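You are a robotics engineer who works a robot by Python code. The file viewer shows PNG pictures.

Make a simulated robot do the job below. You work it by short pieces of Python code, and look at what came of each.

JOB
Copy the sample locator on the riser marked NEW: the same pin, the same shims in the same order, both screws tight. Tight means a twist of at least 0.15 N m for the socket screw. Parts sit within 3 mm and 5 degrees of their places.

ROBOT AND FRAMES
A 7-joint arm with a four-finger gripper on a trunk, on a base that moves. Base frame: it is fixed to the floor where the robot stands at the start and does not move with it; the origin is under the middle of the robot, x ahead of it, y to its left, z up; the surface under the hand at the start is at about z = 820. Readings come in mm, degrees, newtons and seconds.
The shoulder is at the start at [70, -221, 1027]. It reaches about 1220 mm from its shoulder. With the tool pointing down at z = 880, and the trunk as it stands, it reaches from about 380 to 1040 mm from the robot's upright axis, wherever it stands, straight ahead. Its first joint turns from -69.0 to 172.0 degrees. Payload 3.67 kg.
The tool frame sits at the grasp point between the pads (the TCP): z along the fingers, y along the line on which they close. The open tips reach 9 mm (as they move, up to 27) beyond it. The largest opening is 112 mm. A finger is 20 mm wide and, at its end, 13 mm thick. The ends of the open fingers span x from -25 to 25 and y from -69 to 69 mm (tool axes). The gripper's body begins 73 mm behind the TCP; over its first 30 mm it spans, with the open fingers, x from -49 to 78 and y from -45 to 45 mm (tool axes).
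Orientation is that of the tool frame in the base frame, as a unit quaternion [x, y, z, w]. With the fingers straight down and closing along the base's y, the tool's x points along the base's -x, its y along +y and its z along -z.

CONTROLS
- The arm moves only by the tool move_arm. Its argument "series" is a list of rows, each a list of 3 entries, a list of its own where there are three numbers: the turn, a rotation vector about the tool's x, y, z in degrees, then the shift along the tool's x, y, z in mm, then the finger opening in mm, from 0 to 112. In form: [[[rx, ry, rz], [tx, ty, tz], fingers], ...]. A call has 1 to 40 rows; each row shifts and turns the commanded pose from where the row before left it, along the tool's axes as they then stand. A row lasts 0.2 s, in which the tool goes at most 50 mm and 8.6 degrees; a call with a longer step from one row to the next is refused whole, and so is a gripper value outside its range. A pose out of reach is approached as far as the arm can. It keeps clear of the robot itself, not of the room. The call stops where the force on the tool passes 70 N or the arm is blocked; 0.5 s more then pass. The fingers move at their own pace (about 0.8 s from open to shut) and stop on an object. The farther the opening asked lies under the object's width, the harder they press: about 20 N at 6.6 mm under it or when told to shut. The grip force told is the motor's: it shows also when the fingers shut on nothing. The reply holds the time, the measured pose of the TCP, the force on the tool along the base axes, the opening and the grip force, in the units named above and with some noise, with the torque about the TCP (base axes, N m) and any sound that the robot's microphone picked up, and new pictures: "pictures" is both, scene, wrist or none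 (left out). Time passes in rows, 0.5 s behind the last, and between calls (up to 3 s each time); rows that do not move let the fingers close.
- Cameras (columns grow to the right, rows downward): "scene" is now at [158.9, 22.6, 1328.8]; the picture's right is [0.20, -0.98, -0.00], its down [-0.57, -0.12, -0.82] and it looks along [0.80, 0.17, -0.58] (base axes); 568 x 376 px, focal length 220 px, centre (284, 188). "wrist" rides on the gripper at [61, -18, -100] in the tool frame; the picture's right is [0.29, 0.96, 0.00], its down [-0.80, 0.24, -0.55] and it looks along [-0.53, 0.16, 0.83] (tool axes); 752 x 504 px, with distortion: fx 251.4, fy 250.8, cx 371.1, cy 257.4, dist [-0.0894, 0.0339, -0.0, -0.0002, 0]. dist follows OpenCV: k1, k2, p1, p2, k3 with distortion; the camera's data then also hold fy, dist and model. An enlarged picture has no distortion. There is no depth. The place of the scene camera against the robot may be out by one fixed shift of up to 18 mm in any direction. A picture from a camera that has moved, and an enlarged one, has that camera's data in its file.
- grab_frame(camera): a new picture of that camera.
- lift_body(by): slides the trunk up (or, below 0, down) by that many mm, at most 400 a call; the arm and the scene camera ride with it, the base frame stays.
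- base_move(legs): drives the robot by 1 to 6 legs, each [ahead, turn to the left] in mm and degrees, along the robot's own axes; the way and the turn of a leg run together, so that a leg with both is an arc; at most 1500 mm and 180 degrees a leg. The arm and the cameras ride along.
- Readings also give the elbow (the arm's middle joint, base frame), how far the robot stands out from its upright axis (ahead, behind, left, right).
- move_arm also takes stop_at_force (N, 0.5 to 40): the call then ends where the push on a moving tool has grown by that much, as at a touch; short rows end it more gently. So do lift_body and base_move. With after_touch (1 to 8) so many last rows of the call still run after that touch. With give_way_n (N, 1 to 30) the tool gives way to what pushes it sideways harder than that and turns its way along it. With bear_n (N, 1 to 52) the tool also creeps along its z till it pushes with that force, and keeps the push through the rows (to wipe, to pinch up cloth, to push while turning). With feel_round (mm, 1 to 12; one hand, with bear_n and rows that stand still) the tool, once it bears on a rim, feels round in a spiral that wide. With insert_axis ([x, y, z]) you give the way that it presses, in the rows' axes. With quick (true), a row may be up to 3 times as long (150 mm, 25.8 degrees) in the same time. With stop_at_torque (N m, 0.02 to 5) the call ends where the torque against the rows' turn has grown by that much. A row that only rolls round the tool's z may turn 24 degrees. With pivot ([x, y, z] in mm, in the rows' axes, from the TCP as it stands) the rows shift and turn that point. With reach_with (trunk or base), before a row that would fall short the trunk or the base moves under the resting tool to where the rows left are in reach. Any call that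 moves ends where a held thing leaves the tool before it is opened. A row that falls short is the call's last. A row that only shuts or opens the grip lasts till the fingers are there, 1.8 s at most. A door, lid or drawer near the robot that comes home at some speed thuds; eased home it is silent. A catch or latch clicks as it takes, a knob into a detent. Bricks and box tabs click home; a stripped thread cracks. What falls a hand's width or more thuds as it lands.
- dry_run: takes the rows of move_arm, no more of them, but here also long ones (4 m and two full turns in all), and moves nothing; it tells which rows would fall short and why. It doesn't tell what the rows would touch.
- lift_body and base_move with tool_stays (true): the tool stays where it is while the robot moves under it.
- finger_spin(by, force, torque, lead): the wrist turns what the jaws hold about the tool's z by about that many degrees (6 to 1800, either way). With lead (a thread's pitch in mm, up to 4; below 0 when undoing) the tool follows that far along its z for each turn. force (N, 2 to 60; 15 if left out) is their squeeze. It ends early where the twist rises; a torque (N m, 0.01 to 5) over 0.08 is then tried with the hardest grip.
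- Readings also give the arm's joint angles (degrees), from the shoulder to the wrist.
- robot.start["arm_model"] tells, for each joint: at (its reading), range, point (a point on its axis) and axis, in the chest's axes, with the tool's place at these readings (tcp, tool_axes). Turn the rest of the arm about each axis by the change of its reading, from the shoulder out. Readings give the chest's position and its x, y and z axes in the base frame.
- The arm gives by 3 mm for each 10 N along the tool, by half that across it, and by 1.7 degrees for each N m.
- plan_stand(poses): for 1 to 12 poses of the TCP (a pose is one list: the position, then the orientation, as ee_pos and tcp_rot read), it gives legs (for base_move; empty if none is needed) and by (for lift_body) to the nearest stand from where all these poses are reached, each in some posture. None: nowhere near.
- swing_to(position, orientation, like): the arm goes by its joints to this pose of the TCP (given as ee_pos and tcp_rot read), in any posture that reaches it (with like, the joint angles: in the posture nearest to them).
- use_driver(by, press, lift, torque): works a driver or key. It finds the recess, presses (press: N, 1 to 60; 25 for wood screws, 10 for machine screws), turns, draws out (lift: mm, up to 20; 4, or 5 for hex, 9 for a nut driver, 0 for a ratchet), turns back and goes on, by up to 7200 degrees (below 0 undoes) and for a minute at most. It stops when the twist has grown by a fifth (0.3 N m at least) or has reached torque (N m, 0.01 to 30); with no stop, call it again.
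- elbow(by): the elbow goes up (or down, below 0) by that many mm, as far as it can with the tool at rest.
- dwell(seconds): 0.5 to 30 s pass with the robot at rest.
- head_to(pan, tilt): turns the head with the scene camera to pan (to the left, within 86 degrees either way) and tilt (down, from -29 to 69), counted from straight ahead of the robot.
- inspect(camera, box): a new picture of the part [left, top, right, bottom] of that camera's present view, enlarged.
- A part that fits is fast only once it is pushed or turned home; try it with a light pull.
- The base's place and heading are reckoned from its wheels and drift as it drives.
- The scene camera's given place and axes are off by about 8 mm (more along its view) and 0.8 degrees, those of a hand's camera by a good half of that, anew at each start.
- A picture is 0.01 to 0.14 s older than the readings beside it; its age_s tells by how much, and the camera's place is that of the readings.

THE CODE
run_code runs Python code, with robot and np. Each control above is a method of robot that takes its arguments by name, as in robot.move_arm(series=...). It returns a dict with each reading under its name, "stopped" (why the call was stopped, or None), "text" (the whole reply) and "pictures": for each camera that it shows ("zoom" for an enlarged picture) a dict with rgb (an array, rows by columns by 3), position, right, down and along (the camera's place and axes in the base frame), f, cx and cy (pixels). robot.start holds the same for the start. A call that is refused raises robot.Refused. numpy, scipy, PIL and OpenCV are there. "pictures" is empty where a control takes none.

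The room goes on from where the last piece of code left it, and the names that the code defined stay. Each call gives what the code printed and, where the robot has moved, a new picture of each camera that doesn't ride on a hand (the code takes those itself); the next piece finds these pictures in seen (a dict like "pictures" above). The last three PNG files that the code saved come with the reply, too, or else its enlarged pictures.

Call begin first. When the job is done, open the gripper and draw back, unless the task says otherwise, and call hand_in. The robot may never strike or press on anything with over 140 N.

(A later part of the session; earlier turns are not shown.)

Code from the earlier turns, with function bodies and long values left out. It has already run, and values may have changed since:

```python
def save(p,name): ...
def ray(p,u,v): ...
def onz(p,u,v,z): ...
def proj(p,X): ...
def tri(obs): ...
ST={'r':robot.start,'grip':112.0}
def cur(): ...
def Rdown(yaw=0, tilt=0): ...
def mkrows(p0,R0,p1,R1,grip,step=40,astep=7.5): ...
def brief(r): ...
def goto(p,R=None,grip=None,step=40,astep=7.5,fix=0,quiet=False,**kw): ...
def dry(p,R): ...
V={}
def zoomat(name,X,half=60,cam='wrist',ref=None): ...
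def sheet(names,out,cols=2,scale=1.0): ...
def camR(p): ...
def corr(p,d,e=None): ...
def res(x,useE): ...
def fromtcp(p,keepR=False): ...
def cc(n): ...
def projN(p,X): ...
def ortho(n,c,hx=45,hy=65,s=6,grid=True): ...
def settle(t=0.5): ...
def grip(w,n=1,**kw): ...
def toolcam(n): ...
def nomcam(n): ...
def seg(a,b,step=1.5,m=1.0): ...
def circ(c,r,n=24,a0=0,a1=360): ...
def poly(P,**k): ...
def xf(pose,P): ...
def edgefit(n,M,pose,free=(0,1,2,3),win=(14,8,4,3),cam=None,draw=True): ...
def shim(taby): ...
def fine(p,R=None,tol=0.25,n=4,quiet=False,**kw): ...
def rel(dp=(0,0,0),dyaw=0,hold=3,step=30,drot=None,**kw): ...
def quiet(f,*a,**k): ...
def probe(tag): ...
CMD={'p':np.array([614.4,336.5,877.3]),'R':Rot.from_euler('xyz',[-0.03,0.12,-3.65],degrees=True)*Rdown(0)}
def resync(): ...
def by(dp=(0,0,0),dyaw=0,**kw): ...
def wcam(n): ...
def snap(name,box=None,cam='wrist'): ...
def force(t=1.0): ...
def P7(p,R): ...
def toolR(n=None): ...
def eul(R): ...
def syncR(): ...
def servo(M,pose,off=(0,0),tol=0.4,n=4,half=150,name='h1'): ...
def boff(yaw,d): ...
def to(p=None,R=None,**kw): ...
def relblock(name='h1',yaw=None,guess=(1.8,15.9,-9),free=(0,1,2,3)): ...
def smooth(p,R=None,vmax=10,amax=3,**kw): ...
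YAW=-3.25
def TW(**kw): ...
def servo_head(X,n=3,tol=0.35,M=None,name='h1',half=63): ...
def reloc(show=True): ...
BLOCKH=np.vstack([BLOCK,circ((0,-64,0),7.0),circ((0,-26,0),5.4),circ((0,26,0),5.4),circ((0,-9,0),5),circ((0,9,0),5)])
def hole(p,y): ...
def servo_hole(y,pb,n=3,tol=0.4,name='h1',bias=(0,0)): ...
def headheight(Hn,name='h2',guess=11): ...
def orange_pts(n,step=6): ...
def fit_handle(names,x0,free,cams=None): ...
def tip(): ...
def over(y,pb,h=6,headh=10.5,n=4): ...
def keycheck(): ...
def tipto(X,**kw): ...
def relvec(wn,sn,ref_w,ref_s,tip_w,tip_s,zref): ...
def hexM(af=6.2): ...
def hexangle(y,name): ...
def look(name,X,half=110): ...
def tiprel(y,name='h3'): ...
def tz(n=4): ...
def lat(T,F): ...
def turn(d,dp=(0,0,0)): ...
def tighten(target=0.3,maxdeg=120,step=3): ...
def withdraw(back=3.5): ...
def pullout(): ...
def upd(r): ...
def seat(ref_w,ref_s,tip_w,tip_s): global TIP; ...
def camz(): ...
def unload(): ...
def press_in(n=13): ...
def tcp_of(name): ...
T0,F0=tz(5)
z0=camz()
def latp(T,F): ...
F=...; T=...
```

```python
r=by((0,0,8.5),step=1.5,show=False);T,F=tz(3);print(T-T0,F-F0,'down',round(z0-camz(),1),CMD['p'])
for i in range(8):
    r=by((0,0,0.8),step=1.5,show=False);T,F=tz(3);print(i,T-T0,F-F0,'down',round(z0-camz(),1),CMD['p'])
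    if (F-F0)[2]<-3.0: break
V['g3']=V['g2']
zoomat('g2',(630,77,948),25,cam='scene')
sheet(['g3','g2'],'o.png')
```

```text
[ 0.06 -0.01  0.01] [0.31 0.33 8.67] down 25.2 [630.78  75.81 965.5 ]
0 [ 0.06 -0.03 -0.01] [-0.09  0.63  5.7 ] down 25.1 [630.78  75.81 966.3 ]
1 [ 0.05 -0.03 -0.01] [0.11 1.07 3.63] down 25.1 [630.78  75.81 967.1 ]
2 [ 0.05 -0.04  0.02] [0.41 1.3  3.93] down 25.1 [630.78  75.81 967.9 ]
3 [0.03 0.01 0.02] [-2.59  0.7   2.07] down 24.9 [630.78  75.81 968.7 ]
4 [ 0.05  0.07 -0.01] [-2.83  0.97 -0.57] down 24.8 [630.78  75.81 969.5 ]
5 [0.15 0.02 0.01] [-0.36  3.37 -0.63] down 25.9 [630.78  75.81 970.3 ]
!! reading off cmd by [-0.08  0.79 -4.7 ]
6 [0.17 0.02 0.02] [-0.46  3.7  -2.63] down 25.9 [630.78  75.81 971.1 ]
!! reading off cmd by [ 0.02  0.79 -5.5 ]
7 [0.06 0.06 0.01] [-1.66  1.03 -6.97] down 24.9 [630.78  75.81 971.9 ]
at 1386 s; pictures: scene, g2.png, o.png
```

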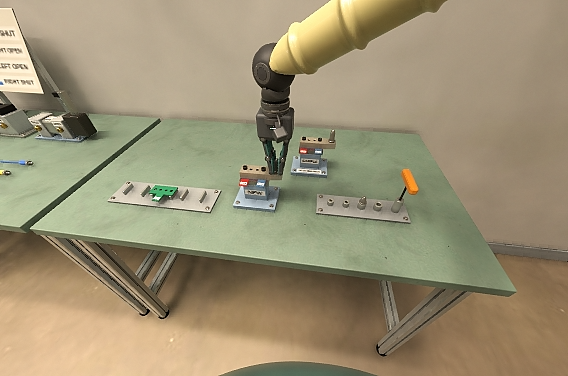

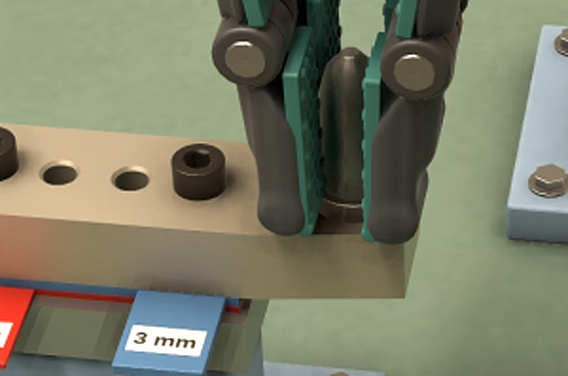

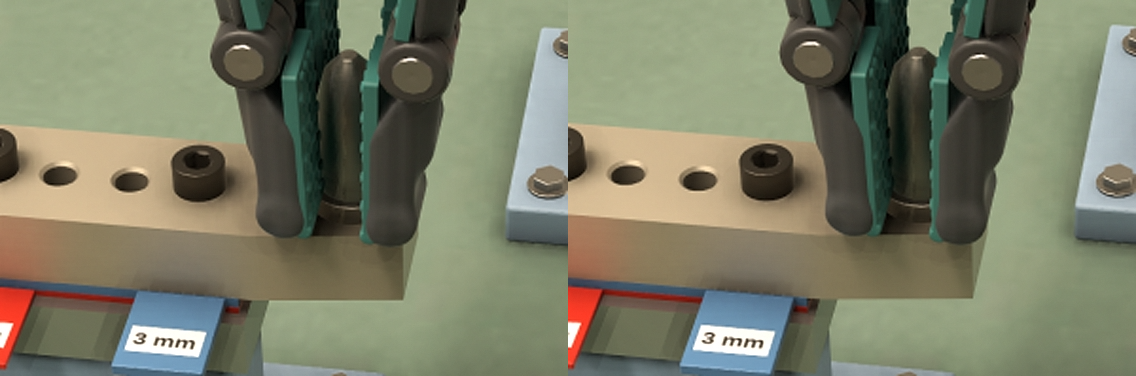

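```python
r=by((0,0,-9.5),step=1.5,show=False);T,F=tz(3);print(T-T0,F-F0,'down',round(z0-camz(),1),CMD['p'])
r=by((0,0,4.8),step=1.5,show=False);T,F=tz(3);print(T-T0,F-F0,'down',round(z0-camz(),1),CMD['p'])
r=grip(23,3);brief(r)
r=by((0,0,55),step=6,stop_at_force=6)
if not r['stopped']:
    r=by((0,0,50),step=15)
zoomat('g2',(630,77,948),25,cam='scene')
zoomat('g3',(799,-84,948),25,cam='scene')
zoomat('g4',(700,40,920),130,cam='scene')
sheet(['g2','g3','g4'],'o.png')
```

```text
!! reading off cmd by [-0.08  0.89  4.  ]
[-0.04  0.05  0.  ] [-1.03 -0.8  12.8 ] down 25.7 [630.78  75.81 962.4 ]
[-0.04  0.01  0.01] [-0.56  0.1   3.67] down 25.6 [630.78  75.81 967.2 ]
t 1392.5 pos [630.4  75.2 966.8] eul [-0.12  0.23 -3.44] F [-0.7, 0.0, 0.2] T [-0.03, 0.0, 0.03] w 23.1 gf 0.1 stop None
t 1395.3 pos [ 630.3   76.3 1020.1] eul [-0.12  0.23 -3.44] F [0.3, -0.7, -0.5] T [0.03, -0.01, 0.03] w 23.1 gf 0.0 stop None
    mean force: [0.07, -0.31, 0.09]
t 1396.6 pos [ 630.    78.1 1070.3] eul [-0.12  0.23 -3.44] F [0.3, 0.4, -0.5] T [-0.02, -0.02, -0.02] w 23.1 gf 0.1 stop None
    mean force: [-0.3, 0.25, 0.56]
at 1397 s; pictures: scene, g3.png, g4.png, o.png
```

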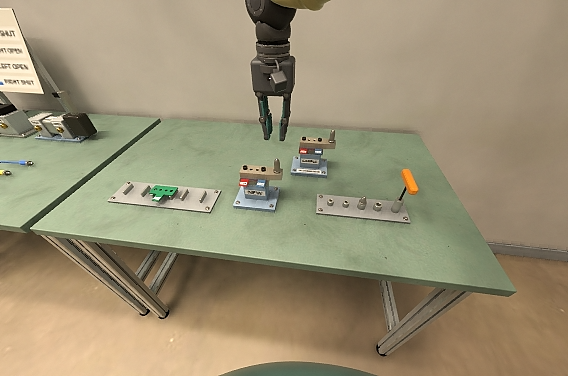

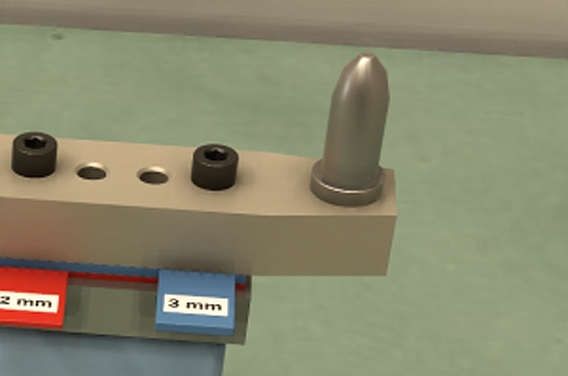

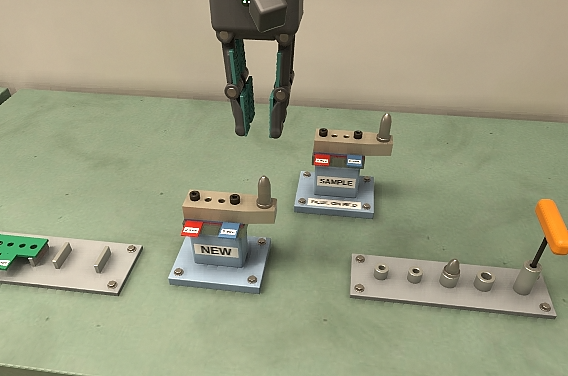

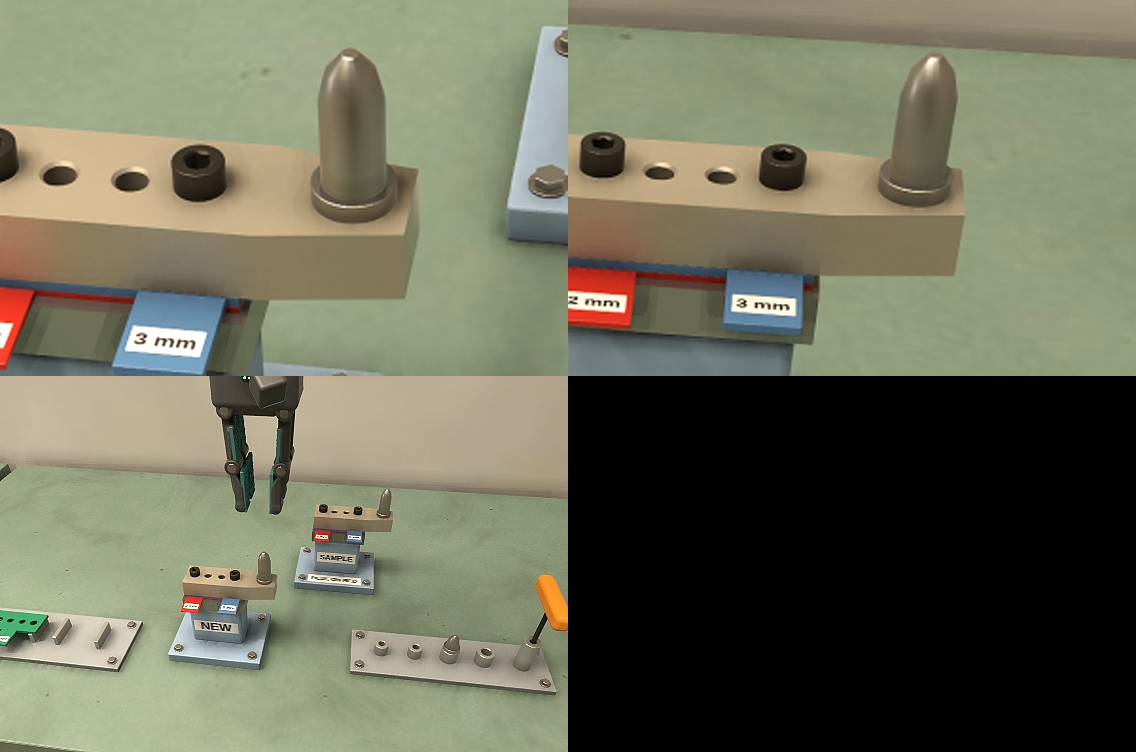

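```python
grip(100,4)
PN=np.array([633.3,139.6,937]);PS=np.array([802.7,-19.9,936.5])
off=np.array([-75,-25,95])
r=to(PN+off+[0,0,40],Rdown(YAW),step=20)
r=to(PN+off,Rdown(YAW),step=15);reloc()
look('fN',PN+[0,-15,0],110)
pN,imN=edgefit('fNz',BLOCKH,(*PN,-3),win=(14,8,4,3))
r=to(PN+off+[0,0,40],Rdown(YAW),step=20)
r=to(PS+off+[0,0,40],Rdown(YAW),step=25)
r=to(PS+off,Rdown(YAW),step=15);reloc()
look('fS',PS+[0,-15,0],110)
pS,imS=edgefit('fSz',BLOCKH,(*PS,-3),win=(14,8,4,3))
sheet(['fNz','fSz'],'o.png')
```

```text
t 1399.7 pos [ 557.8  115.2 1069.2] eul [-0.12  0.11 -3.44] F [0.3, 0.5, 0.1] T [-0.01, 0.04, 0.01] w 100.4 gf 0.0 stop None
    mean force: [0.01, 0.4, 0.2]
t 1401.1 pos [ 558.9  116.6 1028.8] eul [-0.01  0.23 -3.44] F [-1.1, -0.5, 0.1] T [0.01, -0.02, 0.0] w 100.4 gf 0.0 stop None
    mean force: [-0.15, 0.27, -0.59]
reloc [-0.23  2.36 -4.  ]
fNz pose [633.52 140.8  935.31  -2.97   0.     0.  ] n 280 / 312 inl 220 med 0.25
t 1402.8 pos [ 558.5  112.2 1074.3] eul [-0.01  0.23 -3.44] F [0.1, -0.4, 0.3] T [-0.01, 0.01, 0.01] w 100.4 gf 0.2 stop None
    mean force: [-0.22, -0.2, 0.26]
!! reading off cmd by [ 0.7 -3.3  2.3]
t 1405.7 pos [ 728.4  -48.2 1073.8] eul [-0.01  0.23 -3.44] F [0.0, 0.6, 0.5] T [-0.06, 0.01, -0.03] w 100.4 gf 0.1 stop None
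    mean force: [0.14, 0.07, 0.43]
!! reading off cmd by [-0.2 -3.5  2.4]
t 1406.9 pos [ 727.5  -48.4 1033.9] eul [-0.12  0.23 -3.44] F [-1.3, 0.1, -0.1] T [0.03, 0.0, -0.04] w 100.4 gf 0.2 stop None
    mean force: [0.36, -0.08, -0.2]
reloc [-0.36 -3.42  1.2 ]
fSz pose [803.38 -21.33 935.32  -3.37   0.     0.  ] n 260 / 312 inl 191 med 0.25
at 1407 s; pictures: scene, fS.png, fSz.png, o.png
```

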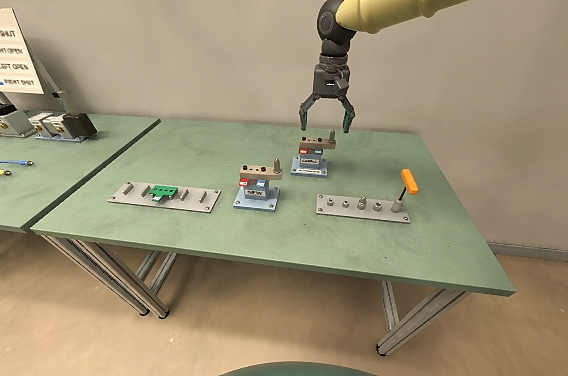

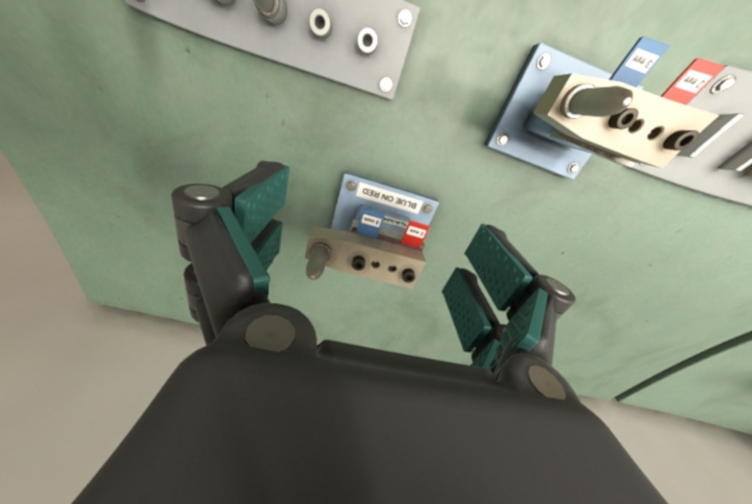

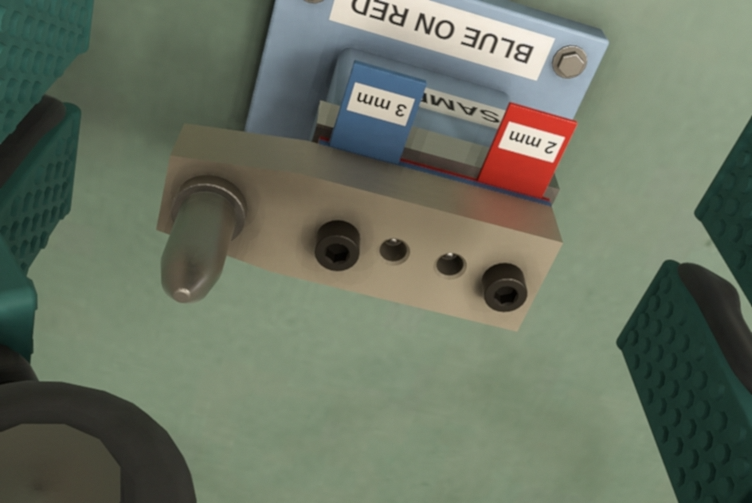

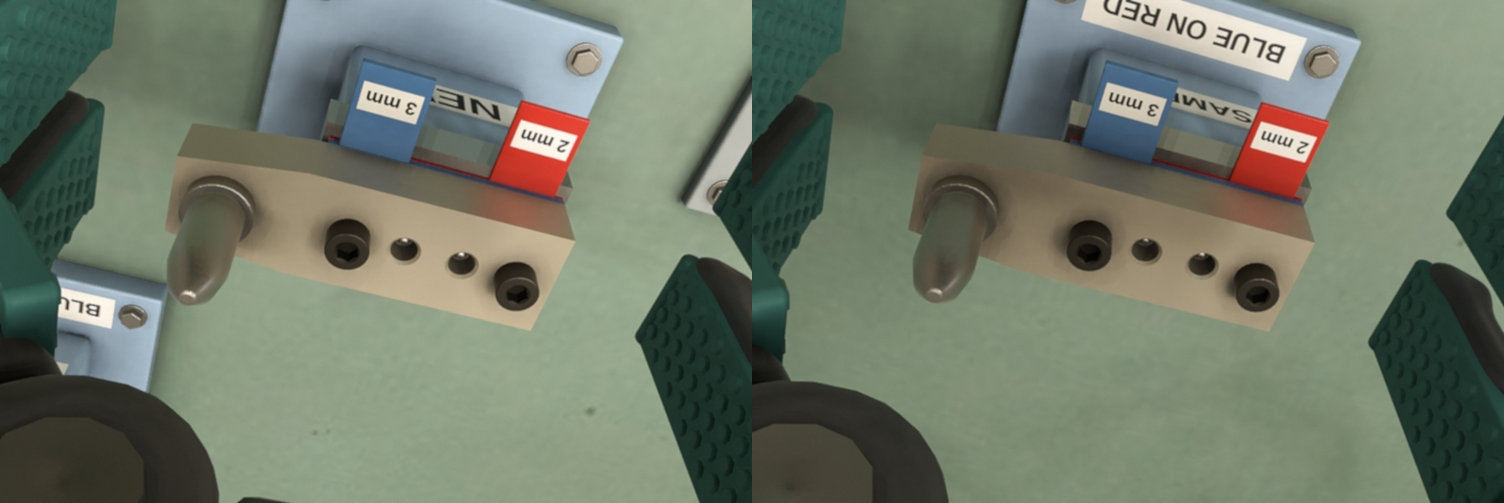

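```python
def h_on_axis(name,uv,X):
    o,d=ray(wcam(name),*uv);t=((X[:2]-o[:2])@d[:2])/(d[:2]@d[:2]);P=o+t*d;return P[2]-X[2],P[:2]-X[:2]
print('NEW pin',h_on_axis('fNz',(189,297),hole(pN,-64)),'sample pin',h_on_axis('fSz',(183.5,294.5),hole(pS,-64)))
r=by((0,0,70),step=20)
r=to((540,-60,1130),Rdown(YAW),step=25)
settle(1.0)
zoomat('e1',(633,125,900),60,cam='scene')
zoomat('e2',(803,-35,900),60,cam='scene')
zoomat('e3',(612,-180,870),90,cam='scene')
zoomat('e4',(640,370,840),100,cam='scene')
sheet(['e1','e2','e3','e4'],'o.png')
```

```text
NEW pin (np.float64(41.04619837021983), array([0.06, 0.34])) sample pin (np.float64(41.157009127776064), array([0.06, 0.4 ]))
t 1408.6 pos [ 728.3  -48.3 1102.7] eul [-0.01  0.23 -3.44] F [0.0, 0.6, -0.4] T [0.0, 0.01, 0.0] w 100.4 gf 0.0 stop None
    mean force: [-0.17, -0.08, 0.18]
t 1410.8 pos [ 539.   -58.2 1131. ] eul [-0.    0.11 -3.44] F [0.3, -0.1, -0.6] T [0.03, 0.02, 0.0] w 100.4 gf 0.1 stop None
    mean force: [-0.65, -0.27, -0.25]
at 1412 s; pictures: scene, e3.png, e4.png, o.png
```

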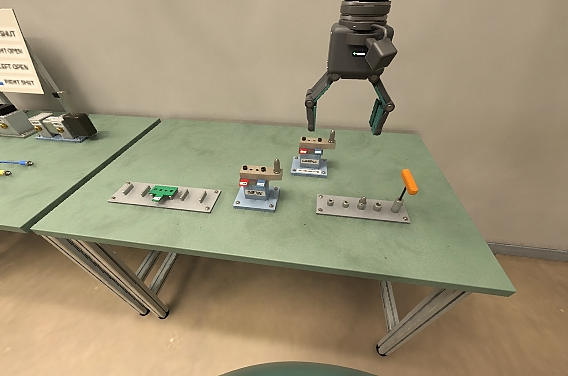

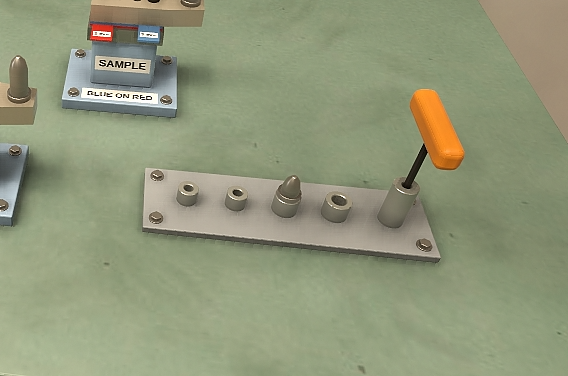

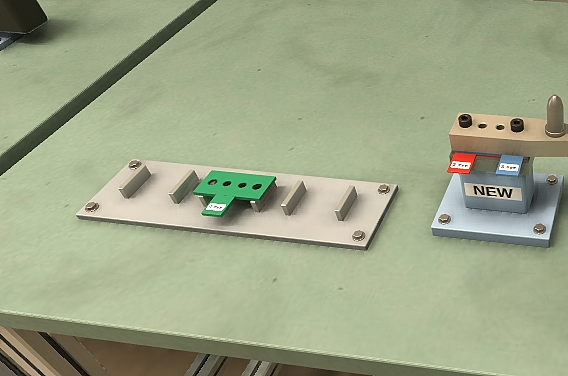

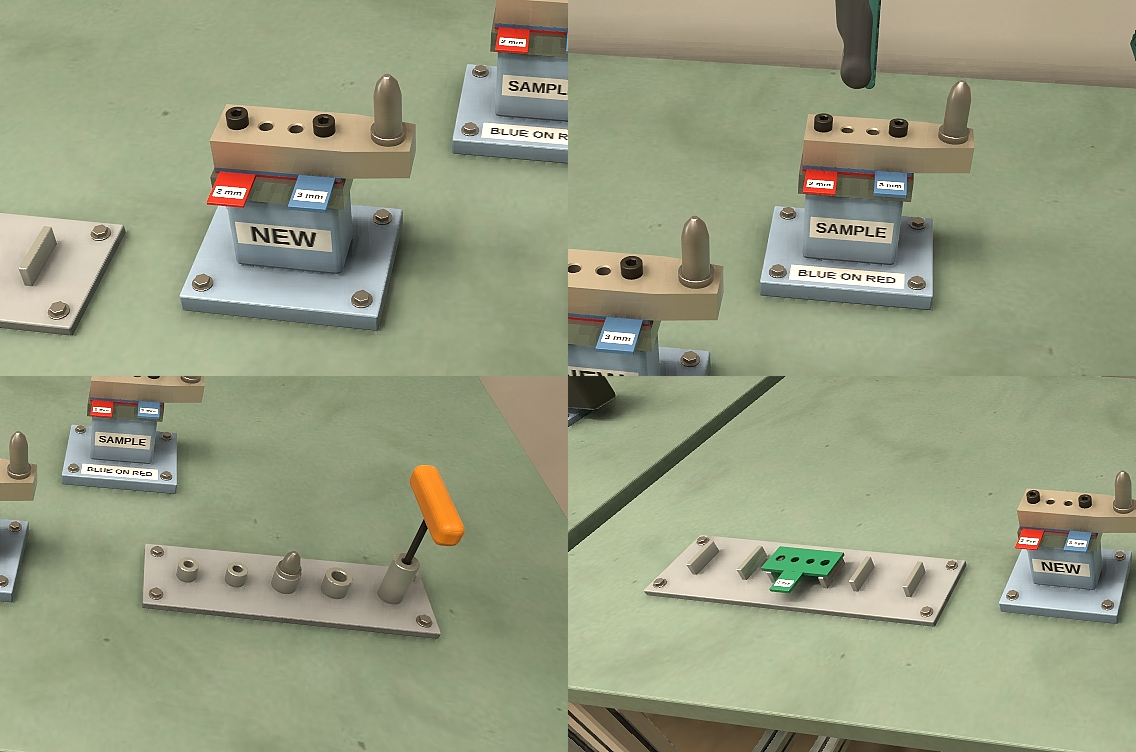

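Request:
hand_in()

```text
Handed in.
```

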